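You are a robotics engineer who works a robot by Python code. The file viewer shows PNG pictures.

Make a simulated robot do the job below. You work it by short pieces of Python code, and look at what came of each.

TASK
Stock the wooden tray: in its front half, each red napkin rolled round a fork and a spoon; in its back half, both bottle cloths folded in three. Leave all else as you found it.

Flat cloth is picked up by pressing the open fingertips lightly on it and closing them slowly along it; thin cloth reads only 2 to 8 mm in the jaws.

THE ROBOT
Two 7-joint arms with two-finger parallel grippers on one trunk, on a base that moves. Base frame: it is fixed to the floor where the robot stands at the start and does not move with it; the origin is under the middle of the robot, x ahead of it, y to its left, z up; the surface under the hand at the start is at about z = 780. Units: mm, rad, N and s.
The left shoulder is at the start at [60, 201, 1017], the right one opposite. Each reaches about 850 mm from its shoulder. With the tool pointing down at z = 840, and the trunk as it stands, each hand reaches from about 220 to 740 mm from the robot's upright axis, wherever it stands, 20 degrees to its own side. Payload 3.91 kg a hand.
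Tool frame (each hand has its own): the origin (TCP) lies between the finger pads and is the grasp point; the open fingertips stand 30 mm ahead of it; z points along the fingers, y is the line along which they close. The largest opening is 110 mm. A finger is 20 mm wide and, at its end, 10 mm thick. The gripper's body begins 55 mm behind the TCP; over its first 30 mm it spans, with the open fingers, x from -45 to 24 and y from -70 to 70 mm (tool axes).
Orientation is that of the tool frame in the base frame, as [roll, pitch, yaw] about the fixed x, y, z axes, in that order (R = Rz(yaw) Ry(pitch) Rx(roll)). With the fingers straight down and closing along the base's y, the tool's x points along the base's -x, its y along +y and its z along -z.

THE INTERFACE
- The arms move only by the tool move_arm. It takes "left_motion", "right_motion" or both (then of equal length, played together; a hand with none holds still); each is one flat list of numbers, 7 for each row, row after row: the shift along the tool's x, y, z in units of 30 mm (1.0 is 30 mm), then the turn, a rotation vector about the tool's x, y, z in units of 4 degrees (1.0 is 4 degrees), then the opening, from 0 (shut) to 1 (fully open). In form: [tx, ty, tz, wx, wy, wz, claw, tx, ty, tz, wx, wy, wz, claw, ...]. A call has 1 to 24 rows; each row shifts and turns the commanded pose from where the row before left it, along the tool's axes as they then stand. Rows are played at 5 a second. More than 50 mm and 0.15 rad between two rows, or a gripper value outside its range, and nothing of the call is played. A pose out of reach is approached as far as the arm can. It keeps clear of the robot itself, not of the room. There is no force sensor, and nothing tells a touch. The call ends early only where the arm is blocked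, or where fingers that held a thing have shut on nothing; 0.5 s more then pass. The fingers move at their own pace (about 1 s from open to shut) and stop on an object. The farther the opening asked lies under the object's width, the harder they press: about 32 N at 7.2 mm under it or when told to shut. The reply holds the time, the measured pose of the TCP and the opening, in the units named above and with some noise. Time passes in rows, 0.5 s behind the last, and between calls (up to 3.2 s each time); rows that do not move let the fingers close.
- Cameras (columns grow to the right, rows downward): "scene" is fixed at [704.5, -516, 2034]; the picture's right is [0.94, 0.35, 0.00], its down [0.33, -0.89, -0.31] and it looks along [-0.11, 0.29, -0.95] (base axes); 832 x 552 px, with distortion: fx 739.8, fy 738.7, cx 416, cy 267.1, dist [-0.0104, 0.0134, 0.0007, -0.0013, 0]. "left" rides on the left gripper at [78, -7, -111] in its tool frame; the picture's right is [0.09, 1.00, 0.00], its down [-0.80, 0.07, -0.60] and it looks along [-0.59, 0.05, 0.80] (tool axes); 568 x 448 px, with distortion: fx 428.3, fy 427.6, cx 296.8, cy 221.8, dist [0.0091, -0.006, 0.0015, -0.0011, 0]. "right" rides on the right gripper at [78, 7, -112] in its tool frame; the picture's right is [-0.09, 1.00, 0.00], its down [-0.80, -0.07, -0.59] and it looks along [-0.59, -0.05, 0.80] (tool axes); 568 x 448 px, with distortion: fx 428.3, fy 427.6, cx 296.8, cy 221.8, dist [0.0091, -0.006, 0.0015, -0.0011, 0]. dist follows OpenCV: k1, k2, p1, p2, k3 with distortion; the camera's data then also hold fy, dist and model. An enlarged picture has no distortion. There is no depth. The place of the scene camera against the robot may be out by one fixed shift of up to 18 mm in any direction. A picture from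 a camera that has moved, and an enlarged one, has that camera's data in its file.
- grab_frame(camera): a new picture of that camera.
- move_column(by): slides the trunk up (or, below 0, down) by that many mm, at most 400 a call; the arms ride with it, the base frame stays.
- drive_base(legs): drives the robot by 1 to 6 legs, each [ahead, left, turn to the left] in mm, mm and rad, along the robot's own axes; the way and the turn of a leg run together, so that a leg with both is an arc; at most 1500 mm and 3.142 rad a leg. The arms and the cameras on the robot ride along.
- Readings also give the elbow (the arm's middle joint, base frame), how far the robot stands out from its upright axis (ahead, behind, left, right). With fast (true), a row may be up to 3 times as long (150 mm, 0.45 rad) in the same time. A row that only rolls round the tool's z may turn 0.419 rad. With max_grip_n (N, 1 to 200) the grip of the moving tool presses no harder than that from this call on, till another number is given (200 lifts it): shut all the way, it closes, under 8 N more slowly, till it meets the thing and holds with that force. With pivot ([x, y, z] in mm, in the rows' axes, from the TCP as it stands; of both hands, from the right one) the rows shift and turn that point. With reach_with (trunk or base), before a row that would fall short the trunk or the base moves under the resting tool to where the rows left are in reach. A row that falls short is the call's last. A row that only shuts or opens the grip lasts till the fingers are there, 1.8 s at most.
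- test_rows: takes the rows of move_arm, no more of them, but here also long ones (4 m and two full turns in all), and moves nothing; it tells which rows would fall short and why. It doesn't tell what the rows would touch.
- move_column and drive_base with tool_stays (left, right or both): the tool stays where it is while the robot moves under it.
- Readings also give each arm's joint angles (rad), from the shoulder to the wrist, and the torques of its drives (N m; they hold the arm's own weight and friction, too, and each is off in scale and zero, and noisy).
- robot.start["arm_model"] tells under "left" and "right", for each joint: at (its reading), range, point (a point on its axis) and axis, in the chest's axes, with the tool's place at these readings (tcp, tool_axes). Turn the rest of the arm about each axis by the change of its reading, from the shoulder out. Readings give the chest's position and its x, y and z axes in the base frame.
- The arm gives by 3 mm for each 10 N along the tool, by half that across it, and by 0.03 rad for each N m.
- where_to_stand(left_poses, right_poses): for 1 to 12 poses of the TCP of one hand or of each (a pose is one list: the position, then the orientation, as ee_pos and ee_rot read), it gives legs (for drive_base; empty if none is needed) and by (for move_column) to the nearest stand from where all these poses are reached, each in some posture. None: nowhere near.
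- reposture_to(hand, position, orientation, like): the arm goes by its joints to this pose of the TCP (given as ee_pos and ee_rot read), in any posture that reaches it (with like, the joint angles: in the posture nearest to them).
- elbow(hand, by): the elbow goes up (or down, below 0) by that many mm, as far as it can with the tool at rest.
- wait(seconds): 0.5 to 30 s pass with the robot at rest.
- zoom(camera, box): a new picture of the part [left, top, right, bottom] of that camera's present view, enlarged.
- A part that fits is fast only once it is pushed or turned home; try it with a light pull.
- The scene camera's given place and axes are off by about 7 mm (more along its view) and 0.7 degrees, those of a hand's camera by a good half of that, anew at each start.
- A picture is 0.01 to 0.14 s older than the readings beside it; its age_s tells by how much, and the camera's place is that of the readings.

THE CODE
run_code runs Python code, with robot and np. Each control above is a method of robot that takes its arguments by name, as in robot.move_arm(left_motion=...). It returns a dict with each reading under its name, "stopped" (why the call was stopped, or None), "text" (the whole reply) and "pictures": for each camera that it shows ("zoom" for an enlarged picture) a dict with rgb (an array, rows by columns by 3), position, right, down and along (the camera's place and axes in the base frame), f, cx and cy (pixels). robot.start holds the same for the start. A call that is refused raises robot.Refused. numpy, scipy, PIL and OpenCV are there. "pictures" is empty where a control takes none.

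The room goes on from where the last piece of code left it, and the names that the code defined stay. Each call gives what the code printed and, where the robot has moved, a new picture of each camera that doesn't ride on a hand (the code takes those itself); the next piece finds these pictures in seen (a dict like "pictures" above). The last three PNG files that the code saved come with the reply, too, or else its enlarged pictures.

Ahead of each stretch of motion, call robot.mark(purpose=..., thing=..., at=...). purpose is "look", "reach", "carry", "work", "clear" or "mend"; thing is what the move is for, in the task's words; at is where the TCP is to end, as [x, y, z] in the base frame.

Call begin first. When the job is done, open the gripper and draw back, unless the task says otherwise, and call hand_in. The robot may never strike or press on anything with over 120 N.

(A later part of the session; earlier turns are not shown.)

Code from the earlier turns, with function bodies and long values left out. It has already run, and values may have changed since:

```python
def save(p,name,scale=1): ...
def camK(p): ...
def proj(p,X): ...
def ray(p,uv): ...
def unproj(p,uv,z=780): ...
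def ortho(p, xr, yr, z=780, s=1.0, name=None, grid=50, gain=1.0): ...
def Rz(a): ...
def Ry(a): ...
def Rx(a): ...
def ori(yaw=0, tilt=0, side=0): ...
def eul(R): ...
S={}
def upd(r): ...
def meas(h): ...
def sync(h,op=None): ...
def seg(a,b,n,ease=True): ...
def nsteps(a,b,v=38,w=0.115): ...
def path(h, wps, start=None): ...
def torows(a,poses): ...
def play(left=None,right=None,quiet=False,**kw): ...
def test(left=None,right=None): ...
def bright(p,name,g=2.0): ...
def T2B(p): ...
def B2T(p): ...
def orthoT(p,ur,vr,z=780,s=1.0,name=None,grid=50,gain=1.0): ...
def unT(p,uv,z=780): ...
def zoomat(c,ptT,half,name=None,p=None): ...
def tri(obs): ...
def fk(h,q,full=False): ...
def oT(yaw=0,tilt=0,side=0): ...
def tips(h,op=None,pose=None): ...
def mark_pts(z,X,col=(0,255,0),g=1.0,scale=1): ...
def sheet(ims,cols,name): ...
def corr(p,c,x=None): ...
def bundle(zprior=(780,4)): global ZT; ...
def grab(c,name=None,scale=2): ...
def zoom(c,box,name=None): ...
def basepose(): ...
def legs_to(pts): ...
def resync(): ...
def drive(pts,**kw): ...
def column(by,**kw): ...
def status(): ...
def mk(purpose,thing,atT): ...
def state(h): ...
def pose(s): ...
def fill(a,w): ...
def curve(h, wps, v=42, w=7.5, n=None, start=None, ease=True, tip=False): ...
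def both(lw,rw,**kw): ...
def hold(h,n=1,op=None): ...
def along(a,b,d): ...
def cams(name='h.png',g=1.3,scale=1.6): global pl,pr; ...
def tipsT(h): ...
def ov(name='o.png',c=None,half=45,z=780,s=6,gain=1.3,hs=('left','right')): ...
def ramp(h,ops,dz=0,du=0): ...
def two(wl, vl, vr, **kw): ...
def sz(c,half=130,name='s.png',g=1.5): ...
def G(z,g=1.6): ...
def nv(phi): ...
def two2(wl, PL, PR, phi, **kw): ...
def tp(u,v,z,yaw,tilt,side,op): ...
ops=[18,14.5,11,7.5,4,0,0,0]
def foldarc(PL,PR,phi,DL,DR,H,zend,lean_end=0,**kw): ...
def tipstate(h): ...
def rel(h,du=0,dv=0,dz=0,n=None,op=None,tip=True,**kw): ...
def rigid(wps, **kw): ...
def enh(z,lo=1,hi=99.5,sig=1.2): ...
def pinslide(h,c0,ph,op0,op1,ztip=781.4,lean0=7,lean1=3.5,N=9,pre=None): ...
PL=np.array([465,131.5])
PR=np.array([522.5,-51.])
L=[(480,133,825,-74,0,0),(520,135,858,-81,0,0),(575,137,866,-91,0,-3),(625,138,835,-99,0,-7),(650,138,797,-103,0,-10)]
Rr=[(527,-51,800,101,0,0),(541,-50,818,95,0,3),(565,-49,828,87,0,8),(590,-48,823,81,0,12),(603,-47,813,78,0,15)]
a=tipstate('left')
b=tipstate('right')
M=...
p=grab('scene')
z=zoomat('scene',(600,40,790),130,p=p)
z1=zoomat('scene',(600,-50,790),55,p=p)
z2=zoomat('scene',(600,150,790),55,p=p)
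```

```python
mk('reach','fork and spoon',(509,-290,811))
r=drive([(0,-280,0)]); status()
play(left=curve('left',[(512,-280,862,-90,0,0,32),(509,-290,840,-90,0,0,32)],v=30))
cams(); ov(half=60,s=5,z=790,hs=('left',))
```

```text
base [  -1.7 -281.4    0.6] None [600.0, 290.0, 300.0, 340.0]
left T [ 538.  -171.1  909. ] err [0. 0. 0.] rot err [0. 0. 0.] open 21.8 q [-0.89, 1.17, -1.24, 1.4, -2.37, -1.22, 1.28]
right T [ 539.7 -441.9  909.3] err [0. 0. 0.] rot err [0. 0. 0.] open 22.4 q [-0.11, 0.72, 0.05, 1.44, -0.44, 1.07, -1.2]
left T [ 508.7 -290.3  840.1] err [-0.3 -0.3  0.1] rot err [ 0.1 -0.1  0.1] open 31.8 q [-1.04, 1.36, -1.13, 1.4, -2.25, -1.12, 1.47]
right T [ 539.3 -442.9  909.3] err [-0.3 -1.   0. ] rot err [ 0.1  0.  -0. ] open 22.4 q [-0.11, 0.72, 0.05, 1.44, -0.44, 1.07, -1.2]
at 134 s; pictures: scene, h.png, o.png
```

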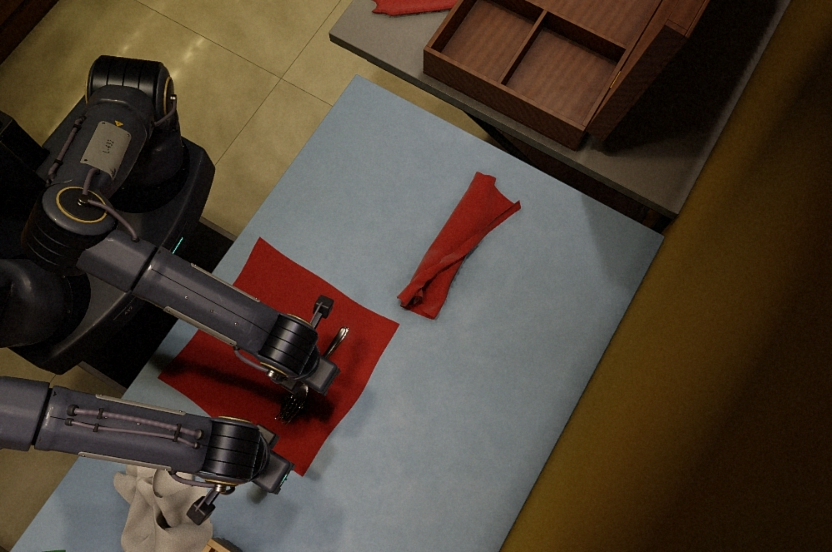

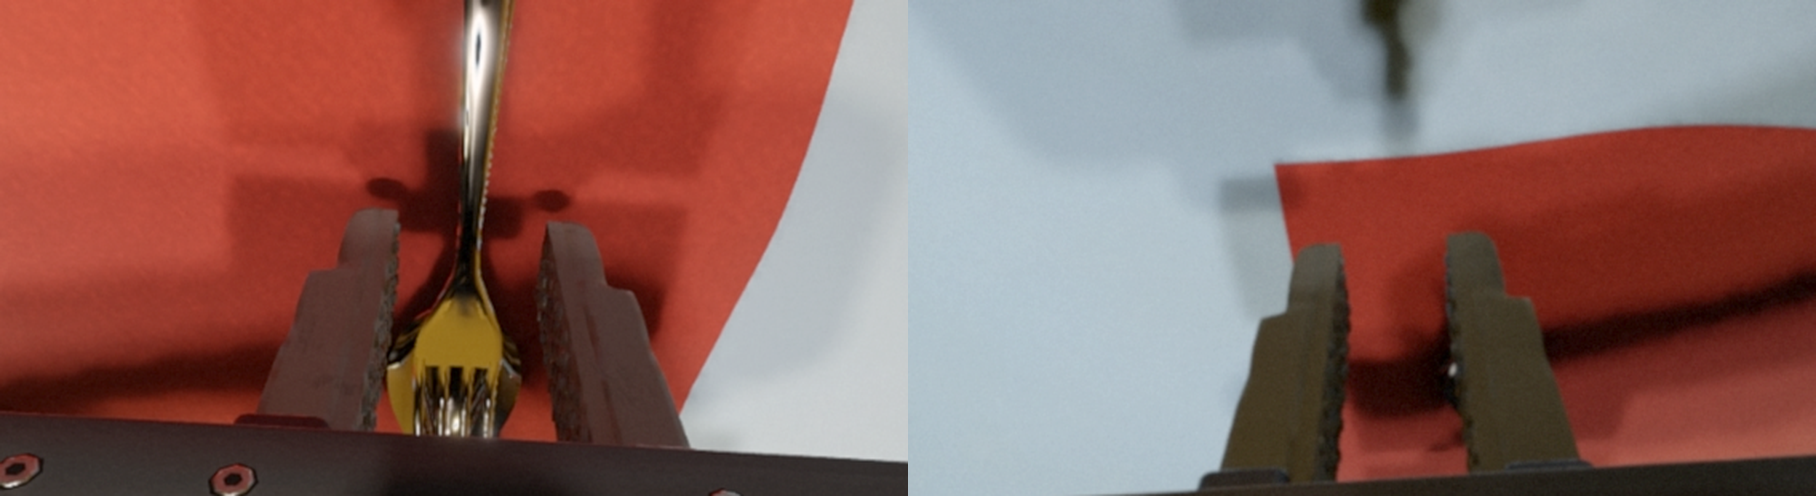

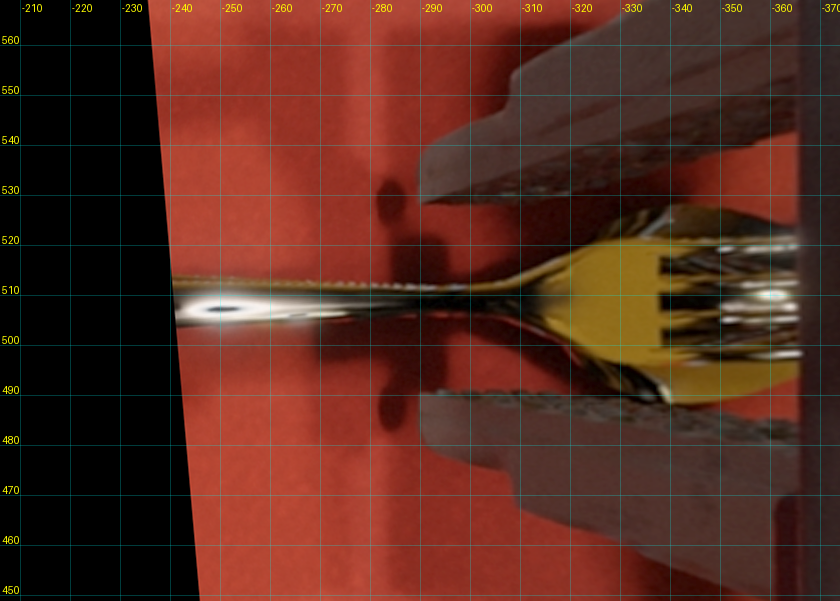

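```python
play(left=curve('left',[(509,-281,813.3,None,None,None,24)],n=3),quiet=True)
play(left=hold('left',1,0),max_grip_n=15)
mk('carry','fork and spoon',(484,-281,813))
play(left=curve('left',[(504,-281,819),(489,-281,819),(484,-281,813.5)],n=5),quiet=True)
play(left=hold('left',1,22),max_grip_n=200,quiet=True)
vl,vr=-160,-405
mk('reach','right red napkin',(567,vr,810))
M=both([(486,-278,850),(550,-185,850),(570,vl,830,-90,0,0,22)],[(567,vr,830,90,0,0,22)],v=26)
play(**M); cams(); ov()
```

```text
left T [ 509.5 -281.6  813.8] err [ 0.5 -0.6  0.5] rot err [ 0.   0.1 -0.1] open 6.8 q [-1.01, 1.39, -1.1, 1.42, -2.23, -1.07, 1.43]
right T [ 539.3 -442.9  909.4] err [-0.4 -1.   0.1] rot err [ 0.1  0.  -0. ] open 22.4 q [-0.11, 0.72, 0.05, 1.44, -0.44, 1.07, -1.2]
left T [ 569.6 -159.8  830.1] err [-0.4  0.2  0.1] rot err [ 0.1  0.2 -0.1] open 21.8 q [-0.73, 1.32, -1.16, 1.3, -2.29, -1.13, 1.23]
right T [ 567.5 -405.7  830.1] err [ 0.5 -0.7  0.1] rot err [ 0.1 -0.  -0.1] open 22.4 q [-0.13, 0.95, 0.03, 1.34, -0.46, 0.96, -1.13]
at 141 s; pictures: scene, h.png, o.png
```

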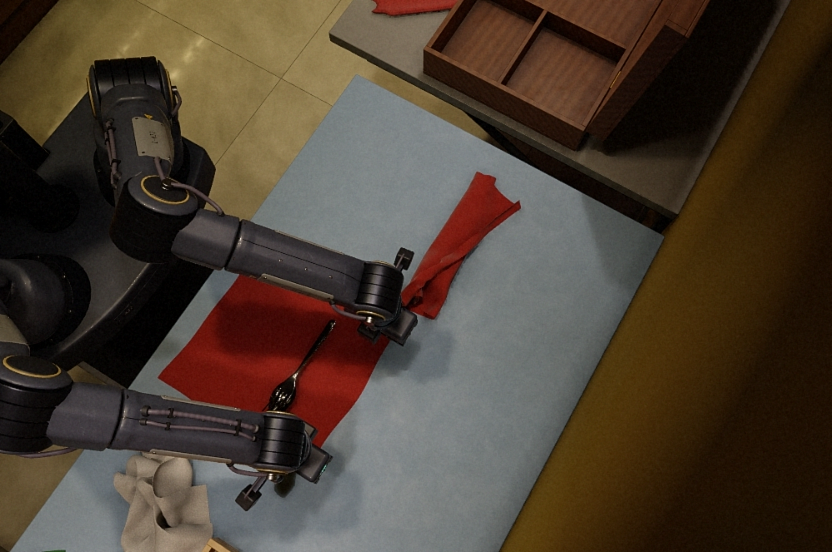

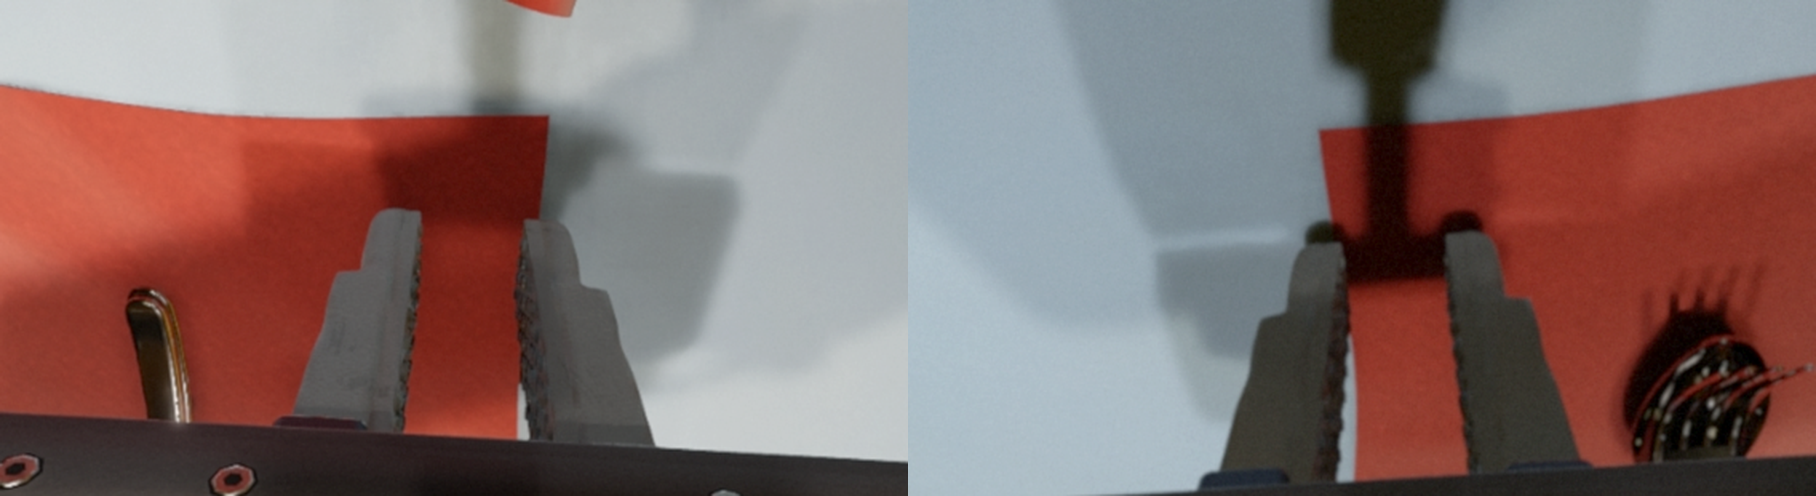

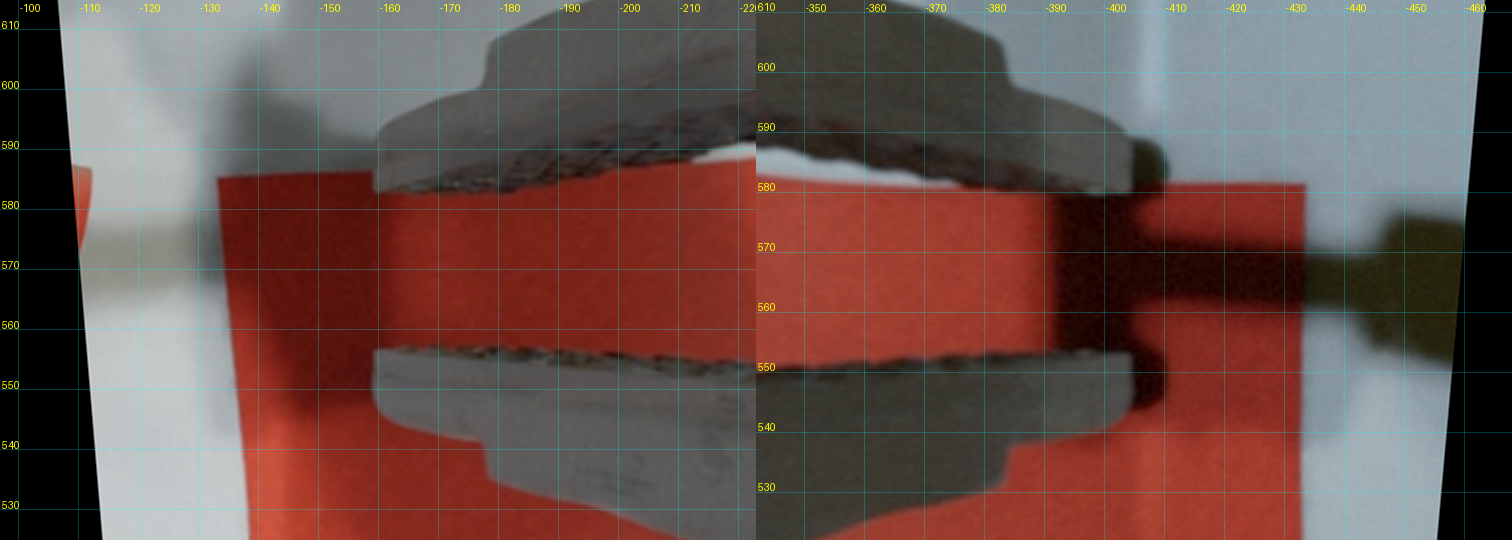

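```python
play(**both([(569.5,vl,779.4)],[(564.8,vr,779.4)],tip=True,n=4),quiet=True)
play(left=ramp('left',ops),right=ramp('right',ops))
if S['left_gripper_width']>0.6 and S['right_gripper_width']>0.6:
    mk('work','right red napkin',(490,vr,840))
    L=[(563,vl,803),(545,vl,823),(518,vl,830),(497,vl,822),(488,vl,812)]
    Rr=[(559,vr,802),(542,vr,821),(517,vr,828),(498,vr,821),(490,vr,812)]
    play(**both(L,Rr,tip=True,v=14))
cams()
p=grab('scene'); z=zoomat('scene',(500,-280,790),150,p=p); orthoT(z,(420,600),(-460,-100),z=795,s=4,grid=20,gain=1.6,name='o.png'); bright(z,'s.png',1.5)
```

```text
left T [ 569.4 -159.6  811.3] err [-0.1  0.4  1.9] rot err [ 0.1 -0.3 -0.3] open 1.7 q [-0.72, 1.34, -1.14, 1.31, -2.26, -1.08, 1.22]
right T [ 565.2 -405.   811. ] err [ 0.4 -0.   1.6] rot err [ 0.   0.1 -0. ] open 1.8 q [-0.12, 0.98, 0.03, 1.35, -0.47, 0.92, -1.12]
left T [ 487.8 -159.9  842.3] err [-0.2  0.1  0.3] rot err [ 0.1 -0.2 -0.2] open 1.7 q [-0.93, 1.2, -1.19, 1.67, -2.26, -1.0, 1.12]
right T [ 489.8 -405.9  842.7] err [-0.2 -0.9  0.7] rot err [ 0.1  0.2 -0. ] open 1.8 q [-0.17, 0.76, 0.02, 1.68, -0.49, 0.83, -1.02]
at 148 s; pictures: scene, h.png, o.png, s.png
```

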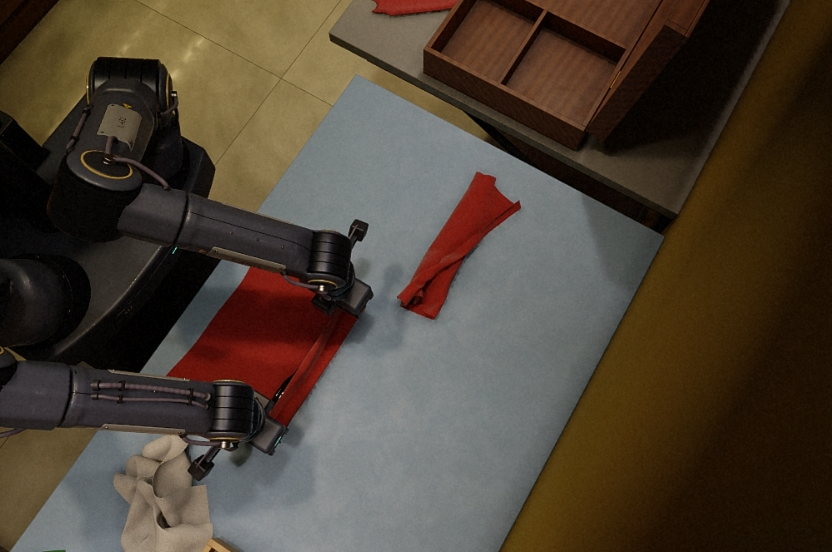

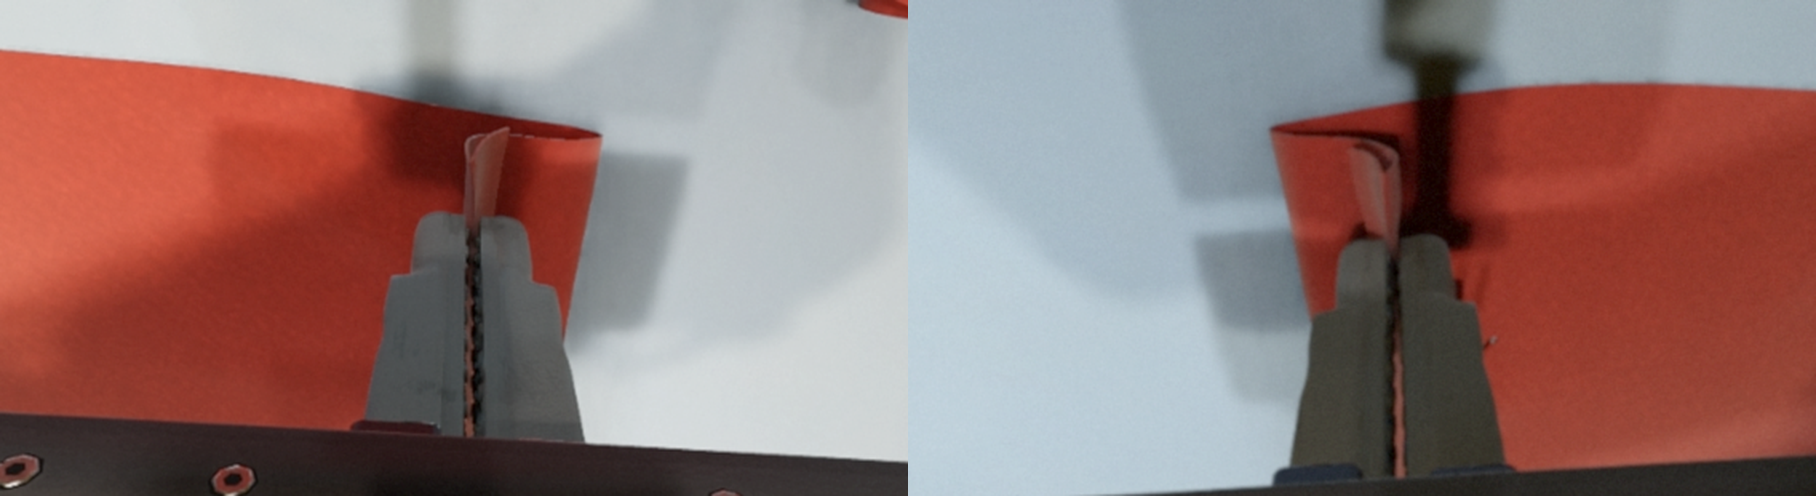

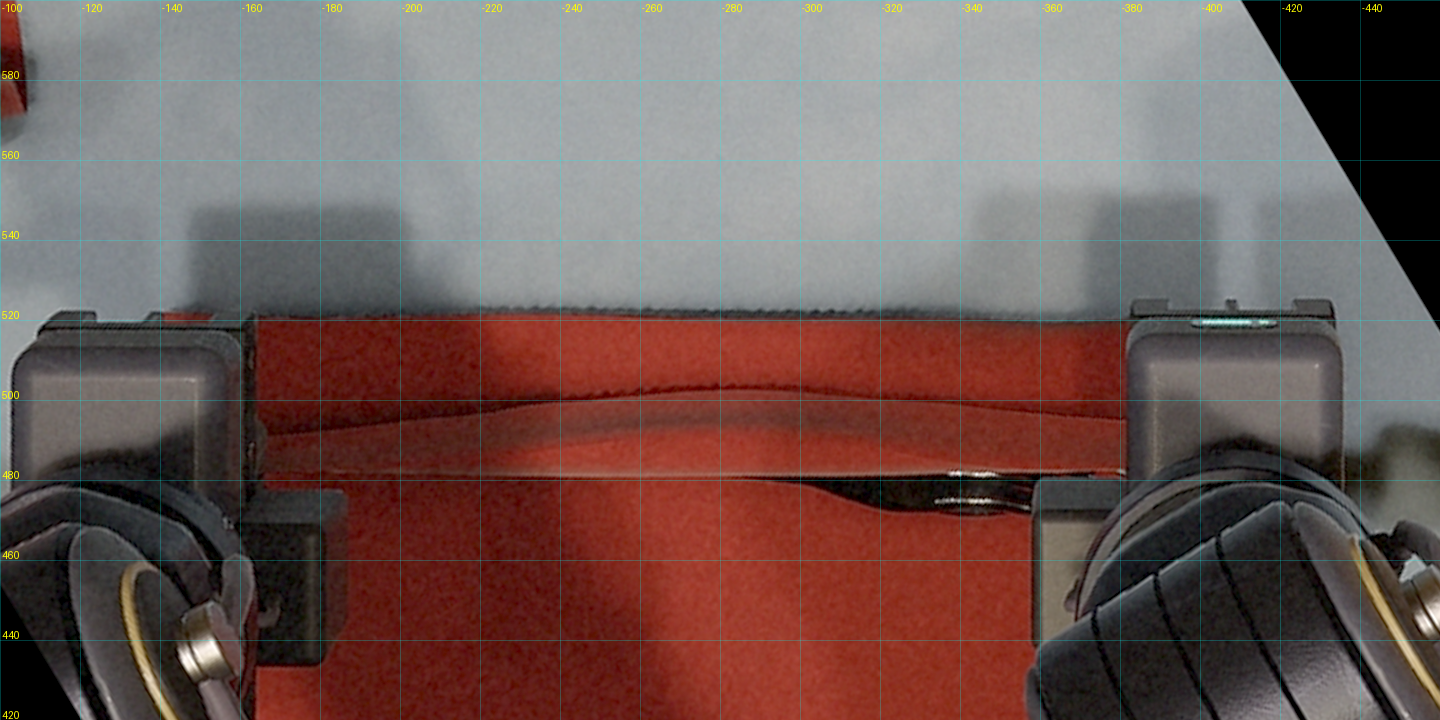

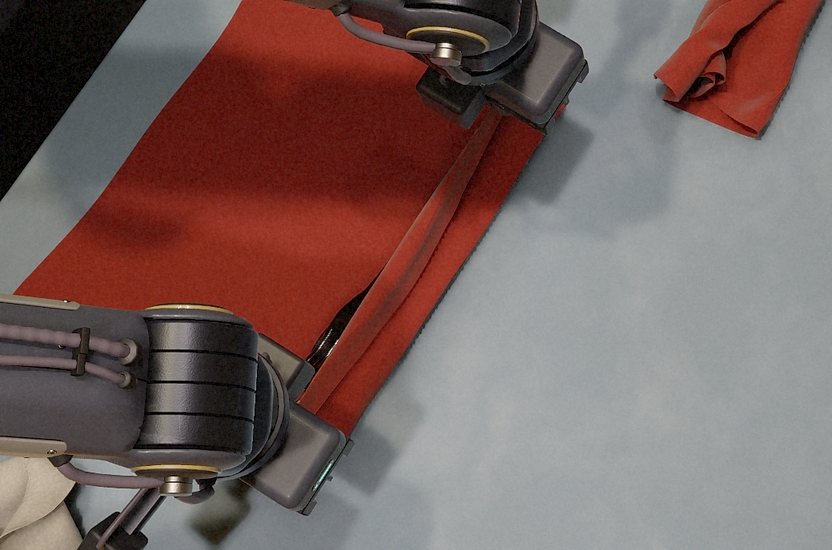

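```python
play(**both([(481,vl,803)],[(484,vr,807)],tip=True,n=2),quiet=True)
mk('clear','right red napkin',(400,vr,850))
play(left=hold('left',1,22),right=hold('right',1,22),quiet=True); cams('h0.png')
vl2,vr2=-172,-378
mk('reach','right red napkin',(310,vr2,810))
M=both([(450,vl,804),(420,vl,818),(335,vl2,825),(313,vl2,803)],[(453,vr,808),(420,vr,820),(332,vr2,825),(308,vr2,803)],tip=True,v=20)
print(test(**M)); play(**M); ov(name='o2.png')
p=grab('scene'); z=zoomat('scene',(440,-280,790),170,p=p); orthoT(z,(260,560),(-460,-100),z=790,s=3.5,grid=20,gain=1.6,name='o.png')
```

```text
every row is in reach
left T [ 312.9 -171.7  833.6] err [-0.1  0.3  0.6] rot err [ 0.1 -0.2 -0.2] open 21.7 q [-1.3, 1.03, -1.17, 2.28, -2.15, -0.71, 1.0]
right T [ 307.7 -379.1  833.4] err [-0.3 -1.1  0.4] rot err [ 0.1  0.2 -0.1] open 21.8 q [-0.44, 0.56, -0.06, 2.3, -0.62, 0.51, -0.59]
at 153 s; pictures: scene, h0.png, o2.png, o.png
```

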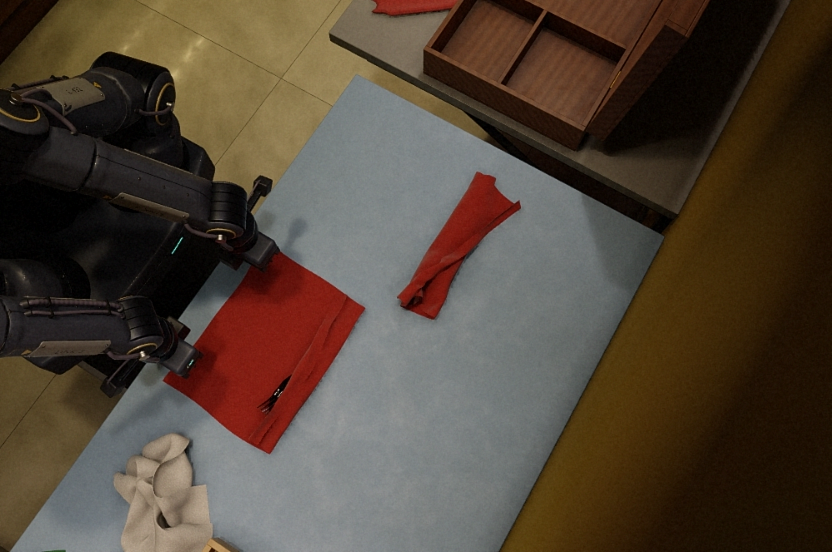

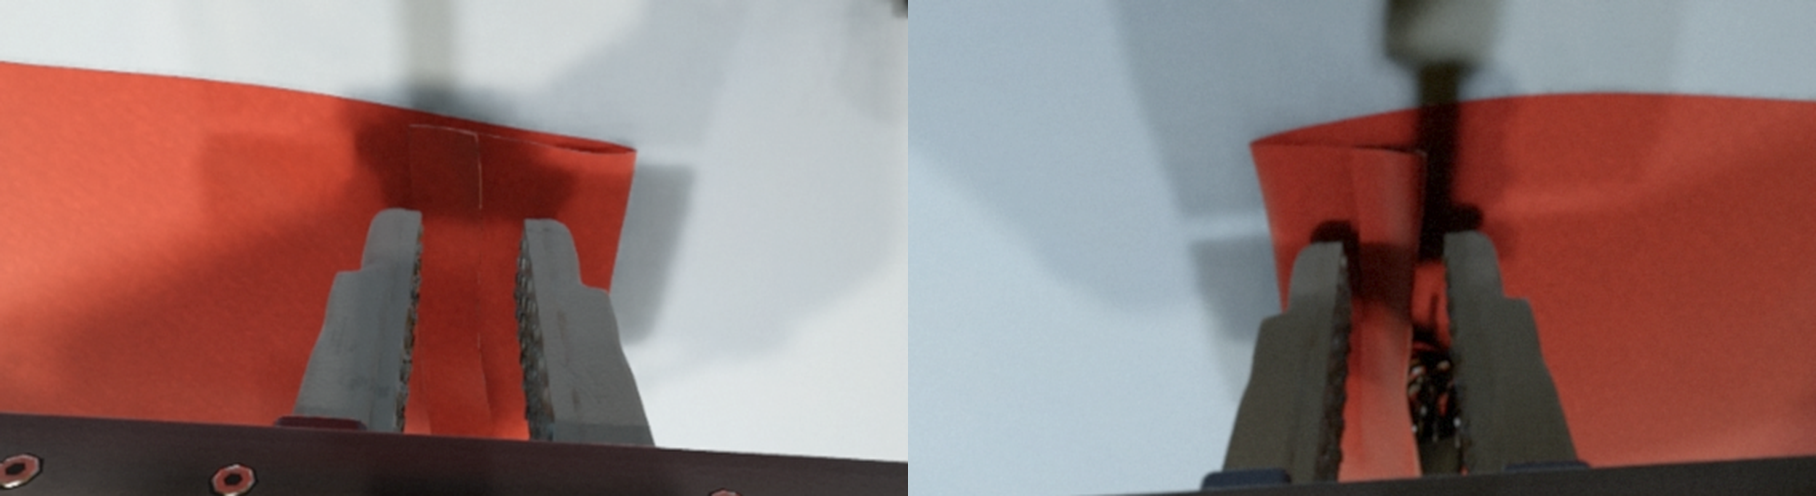

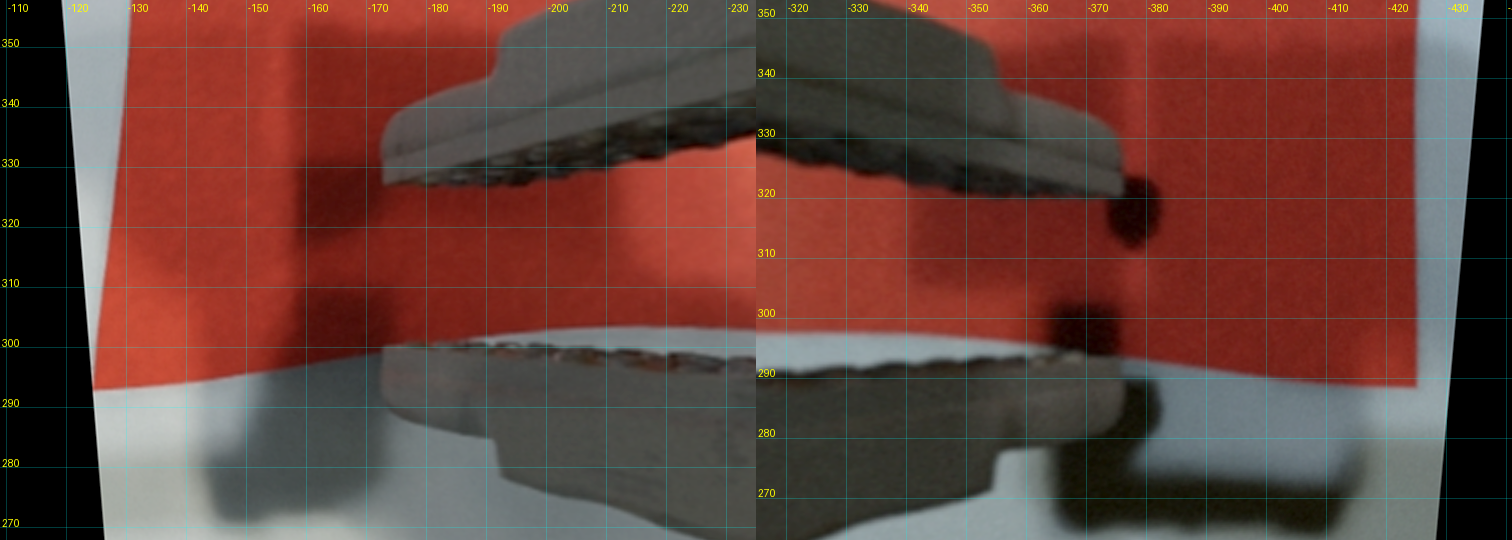

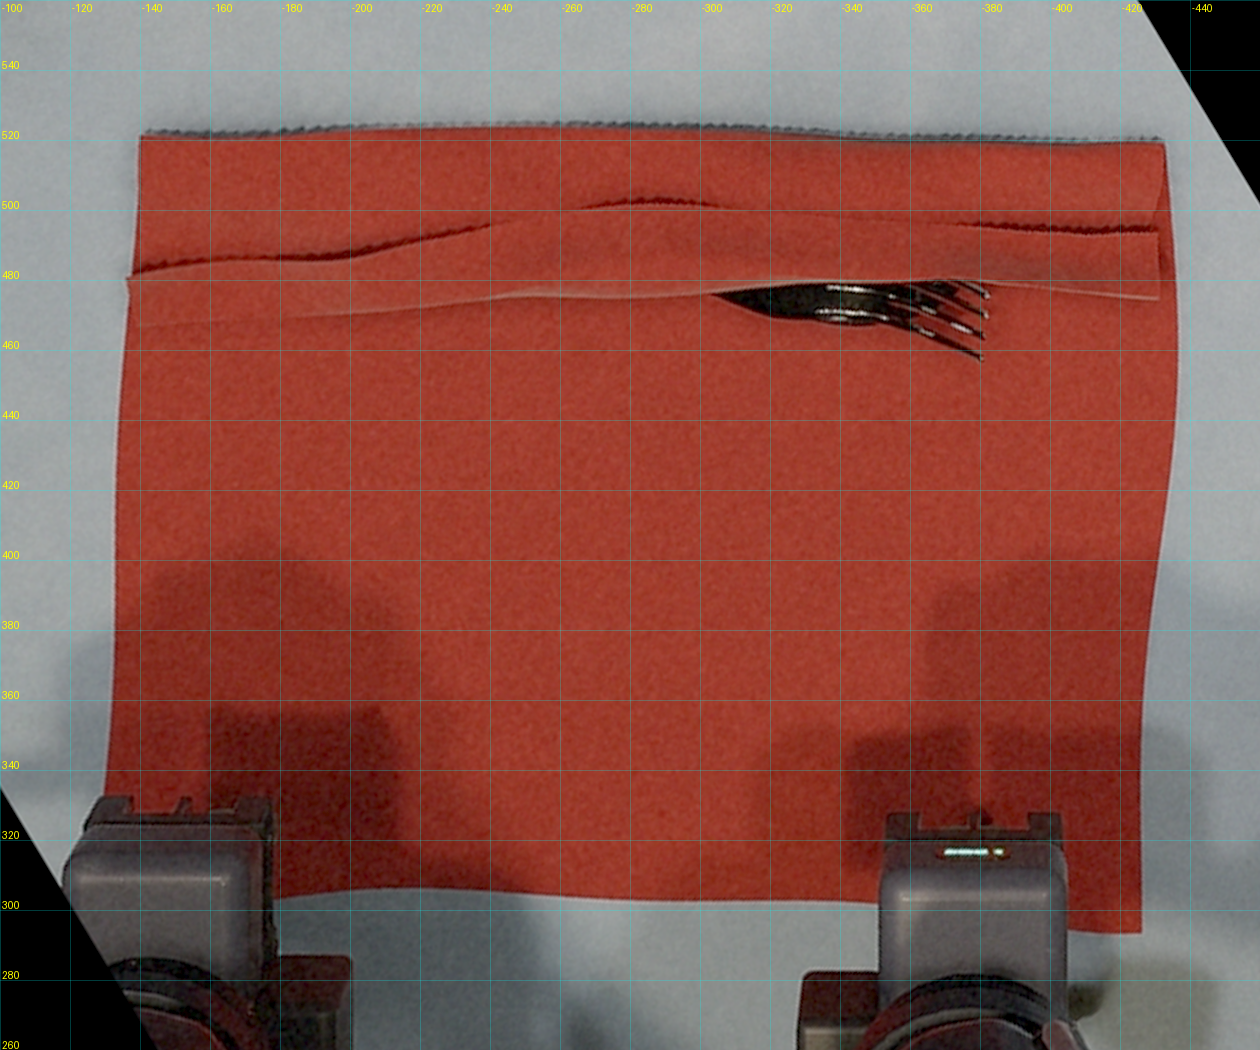

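```python
PL=np.array([316,-172.]); PR=np.array([310.8,-378.])
play(**both([(*PL,779.4)],[(*PR,779.4)],tip=True,n=4),quiet=True)
play(left=ramp('left',ops),right=ramp('right',ops))
if S['left_gripper_width']>0.6 and S['right_gripper_width']>0.6:
    M=foldarc(PL,PR,0,262,256,122,797,8,v=26); print(test(**M))
    mk('work','right red napkin',(567,-378,826))
    play(**M)
cams()
p=grab('scene'); z=zoomat('scene',(520,-280,790),160,p=p); orthoT(z,(400,660),(-470,-90),z=790,s=3.5,grid=20,gain=1.6,name='o.png')
```

```text
left T [ 315.9 -171.8  811.4] err [-0.1  0.2  2. ] rot err [ 0.1  0.1 -0.2] open 1.4 q [-1.22, 1.06, -1.08, 2.28, -2.07, -0.65, 0.95]
right T [ 311.  -378.7  811. ] err [ 0.2 -0.7  1.6] rot err [ 0.2  0.  -0. ] open 1.7 q [-0.46, 0.64, -0.11, 2.29, -0.68, 0.42, -0.55]
every row is in reach
left T [ 574.2 -171.9  826.7] err [ 0.4  0.1 -0. ] rot err [ 0.   0.1 -0.2] open 1.4 q [-0.8, 1.31, -1.15, 1.41, -2.21, -0.94, 1.18]
right T [ 562.7 -378.1  826.8] err [ 0.  -0.1  0.1] rot err [-0.1  0.   0.2] open 1.7 q [-0.21, 0.91, -0.0, 1.47, -0.55, 0.76, -0.98]
at 163 s; pictures: scene, h.png, o.png
```

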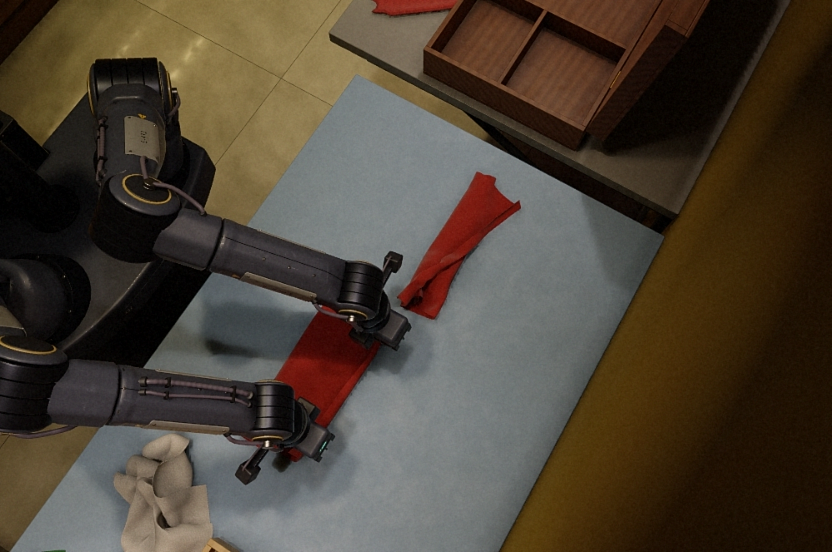

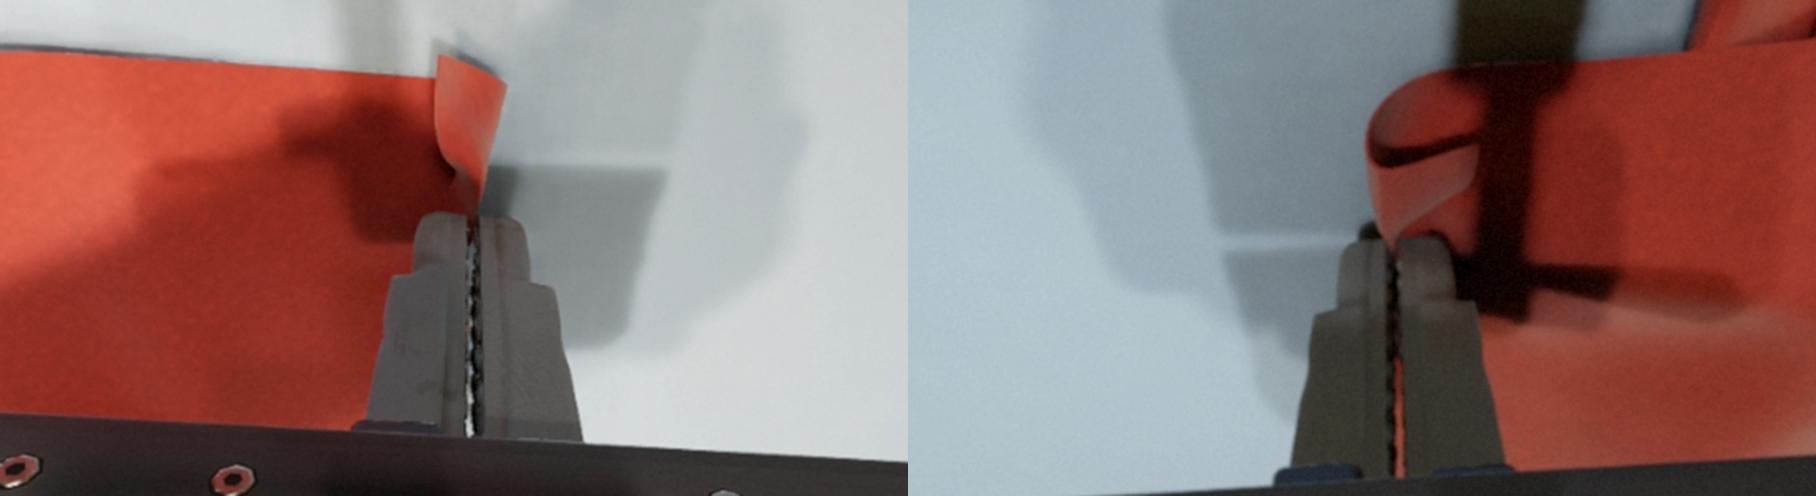

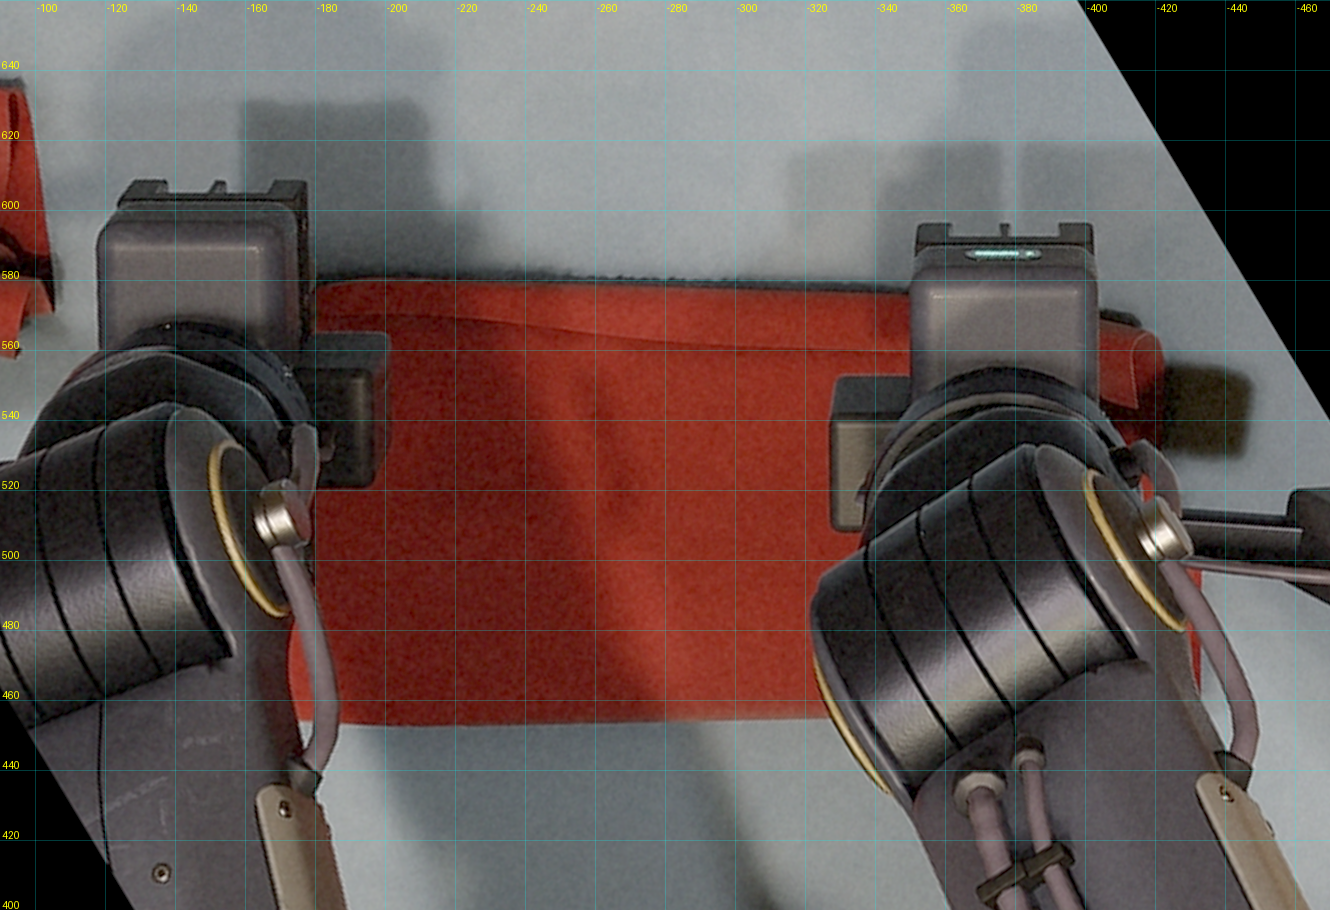

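```python
play(left=rel('left',du=9,dz=-6,n=2),right=rel('right',du=4,dz=-6,n=2),quiet=True)
mk('clear','right red napkin',(560,-385,850))
play(left=hold('left',1,22),right=hold('right',1,22),quiet=True)
a=tipstate('left'); b=tipstate('right')
GL=np.array([486,-156.]); GR=np.array([484,-405.])
mk('reach','right napkin bundle',(*GR,812))
M=both([(a[0]+2,a[1],820,None,None,6,26),(*GL,832,-90,0,0,66)],[(b[0]+2,b[1],820,None,None,-6,26),(*GR,836,90,0,0,66)],tip=True,v=24)
play(**M); cams(); ov(half=55,s=5,z=785,name='o2.png')
p=grab('scene'); z=zoomat('scene',(520,-280,790),160,p=p); orthoT(z,(400,660),(-470,-90),z=790,s=3.5,grid=20,gain=1.6,name='o.png')
```

```text
left T [ 485.8 -155.6  862.1] err [-0.2  0.4  0.1] rot err [-0.2 -0.2 -0.2] open 66.5 q [-0.94, 1.16, -1.21, 1.68, -2.31, -1.02, 1.13]
right T [ 483.9 -406.4  866.1] err [-0.1 -1.4  0.1] rot err [ 0.3 -0.1  0.1] open 65.7 q [-0.19, 0.7, 0.02, 1.69, -0.46, 0.87, -1.04]
at 166 s; pictures: scene, h.png, o2.png, o.png
```

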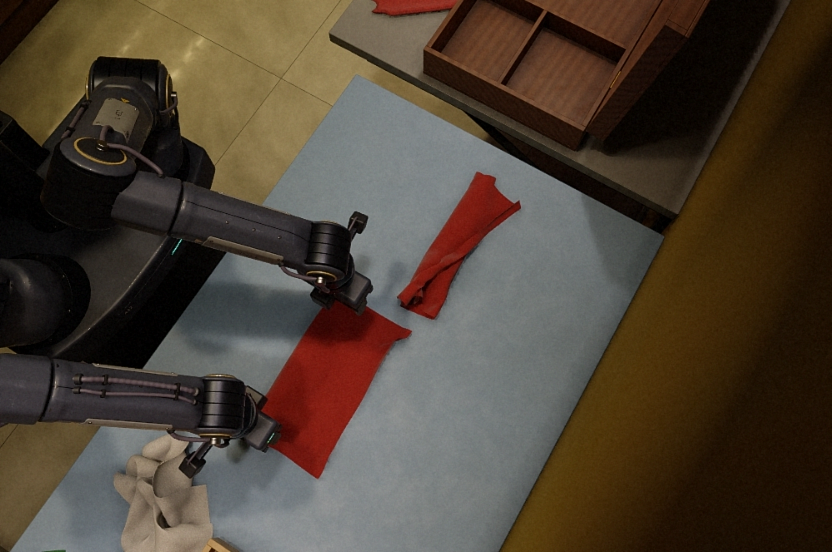

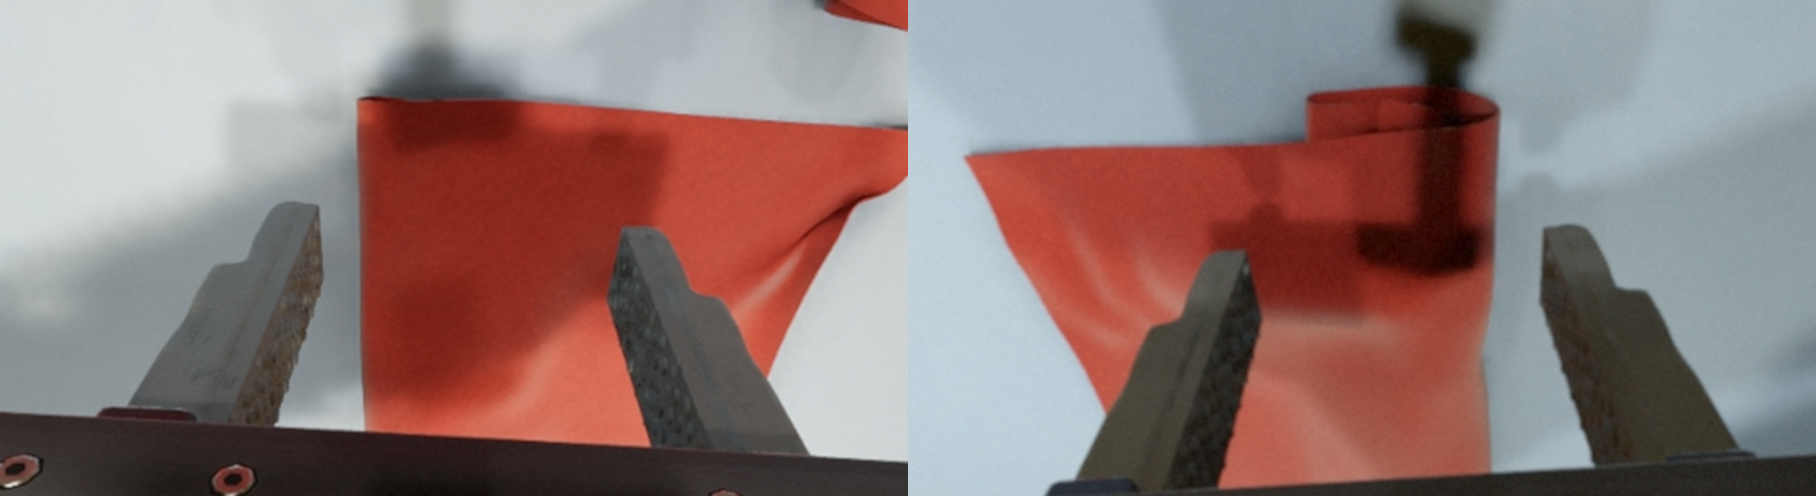

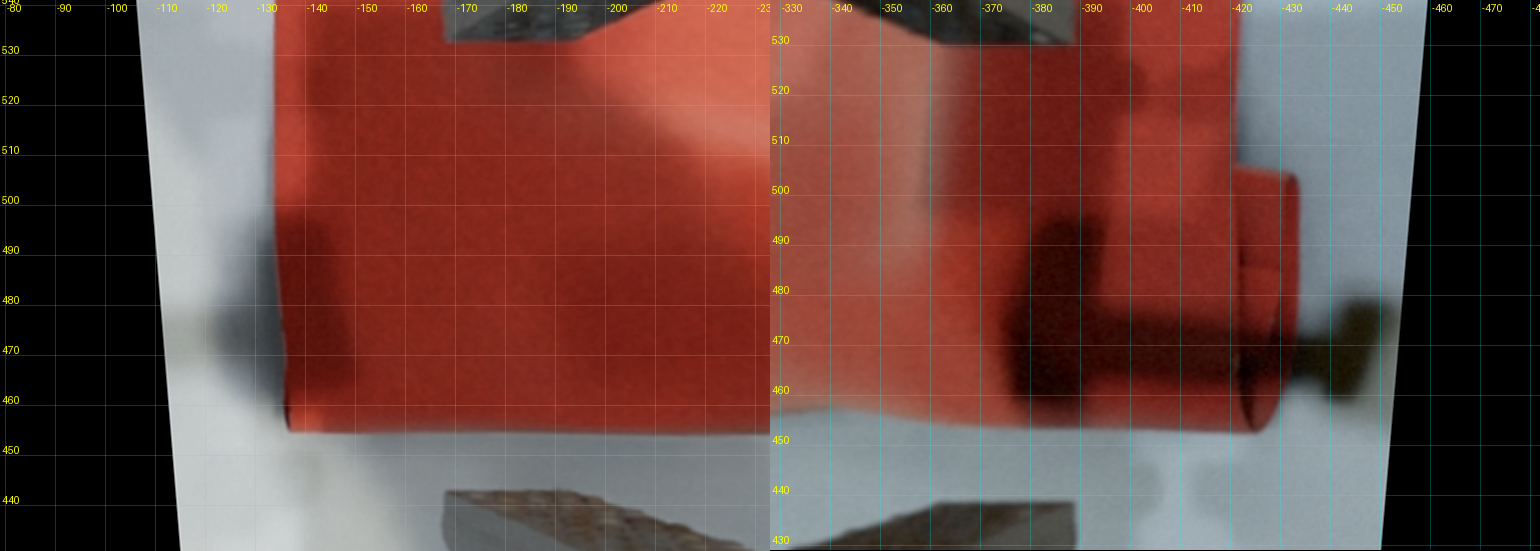

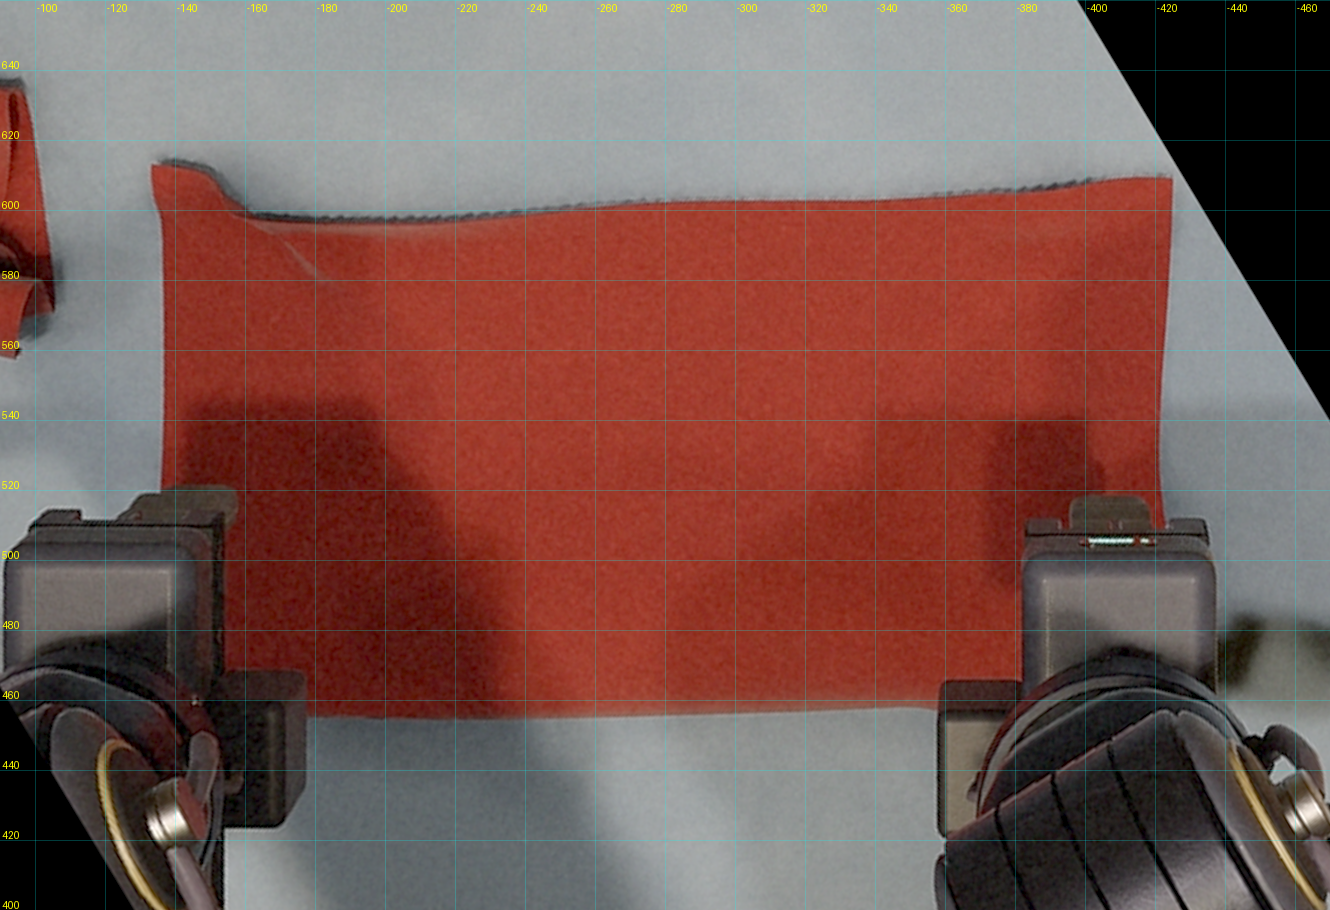

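```python
GL=np.array([482,-156.]); GR=np.array([479,-404.])
play(**both([(*GL,780.8,None,None,None,63)],[(*GR,780.8,None,None,None,59)],tip=True,v=18),quiet=True)
o_=[52,44,36,28,20,12,4,0,0,0]
play(left=ramp('left',o_),right=ramp('right',o_),max_grip_n=18); cams('h0.png')
mk('work','right red napkin',(400,-404,925))
play(**rigid([(472,-280,825,None,0)],n=4)); cams()
z=sz((480,-280,820),160)
```

```text
left T [ 482.1 -155.5  812.3] err [0.1 0.5 1.5] rot err [-0.2 -0.1  0.2] open 6.5 q [-0.89, 1.23, -1.13, 1.7, -2.23, -0.92, 1.09]
right T [ 479.  -404.5  811.8] err [ 0.  -0.5  1. ] rot err [-0.   0.1  0.2] open 3.3 q [-0.18, 0.81, -0.02, 1.72, -0.51, 0.74, -1.0]
left T [ 473.6 -156.   856.3] err [0.1 0.  1.3] rot err [-0.2  0.   0.2] open 6.2 q [-0.96, 1.16, -1.2, 1.73, -2.3, -1.0, 1.12]
right T [ 470.5 -404.2  854.9] err [-0.  -0.2 -0.1] rot err [-0.   0.1  0.2] open 3.2 q [-0.2, 0.7, 0.01, 1.75, -0.48, 0.82, -1.01]
at 175 s; pictures: scene, h0.png, h.png, s.png
```

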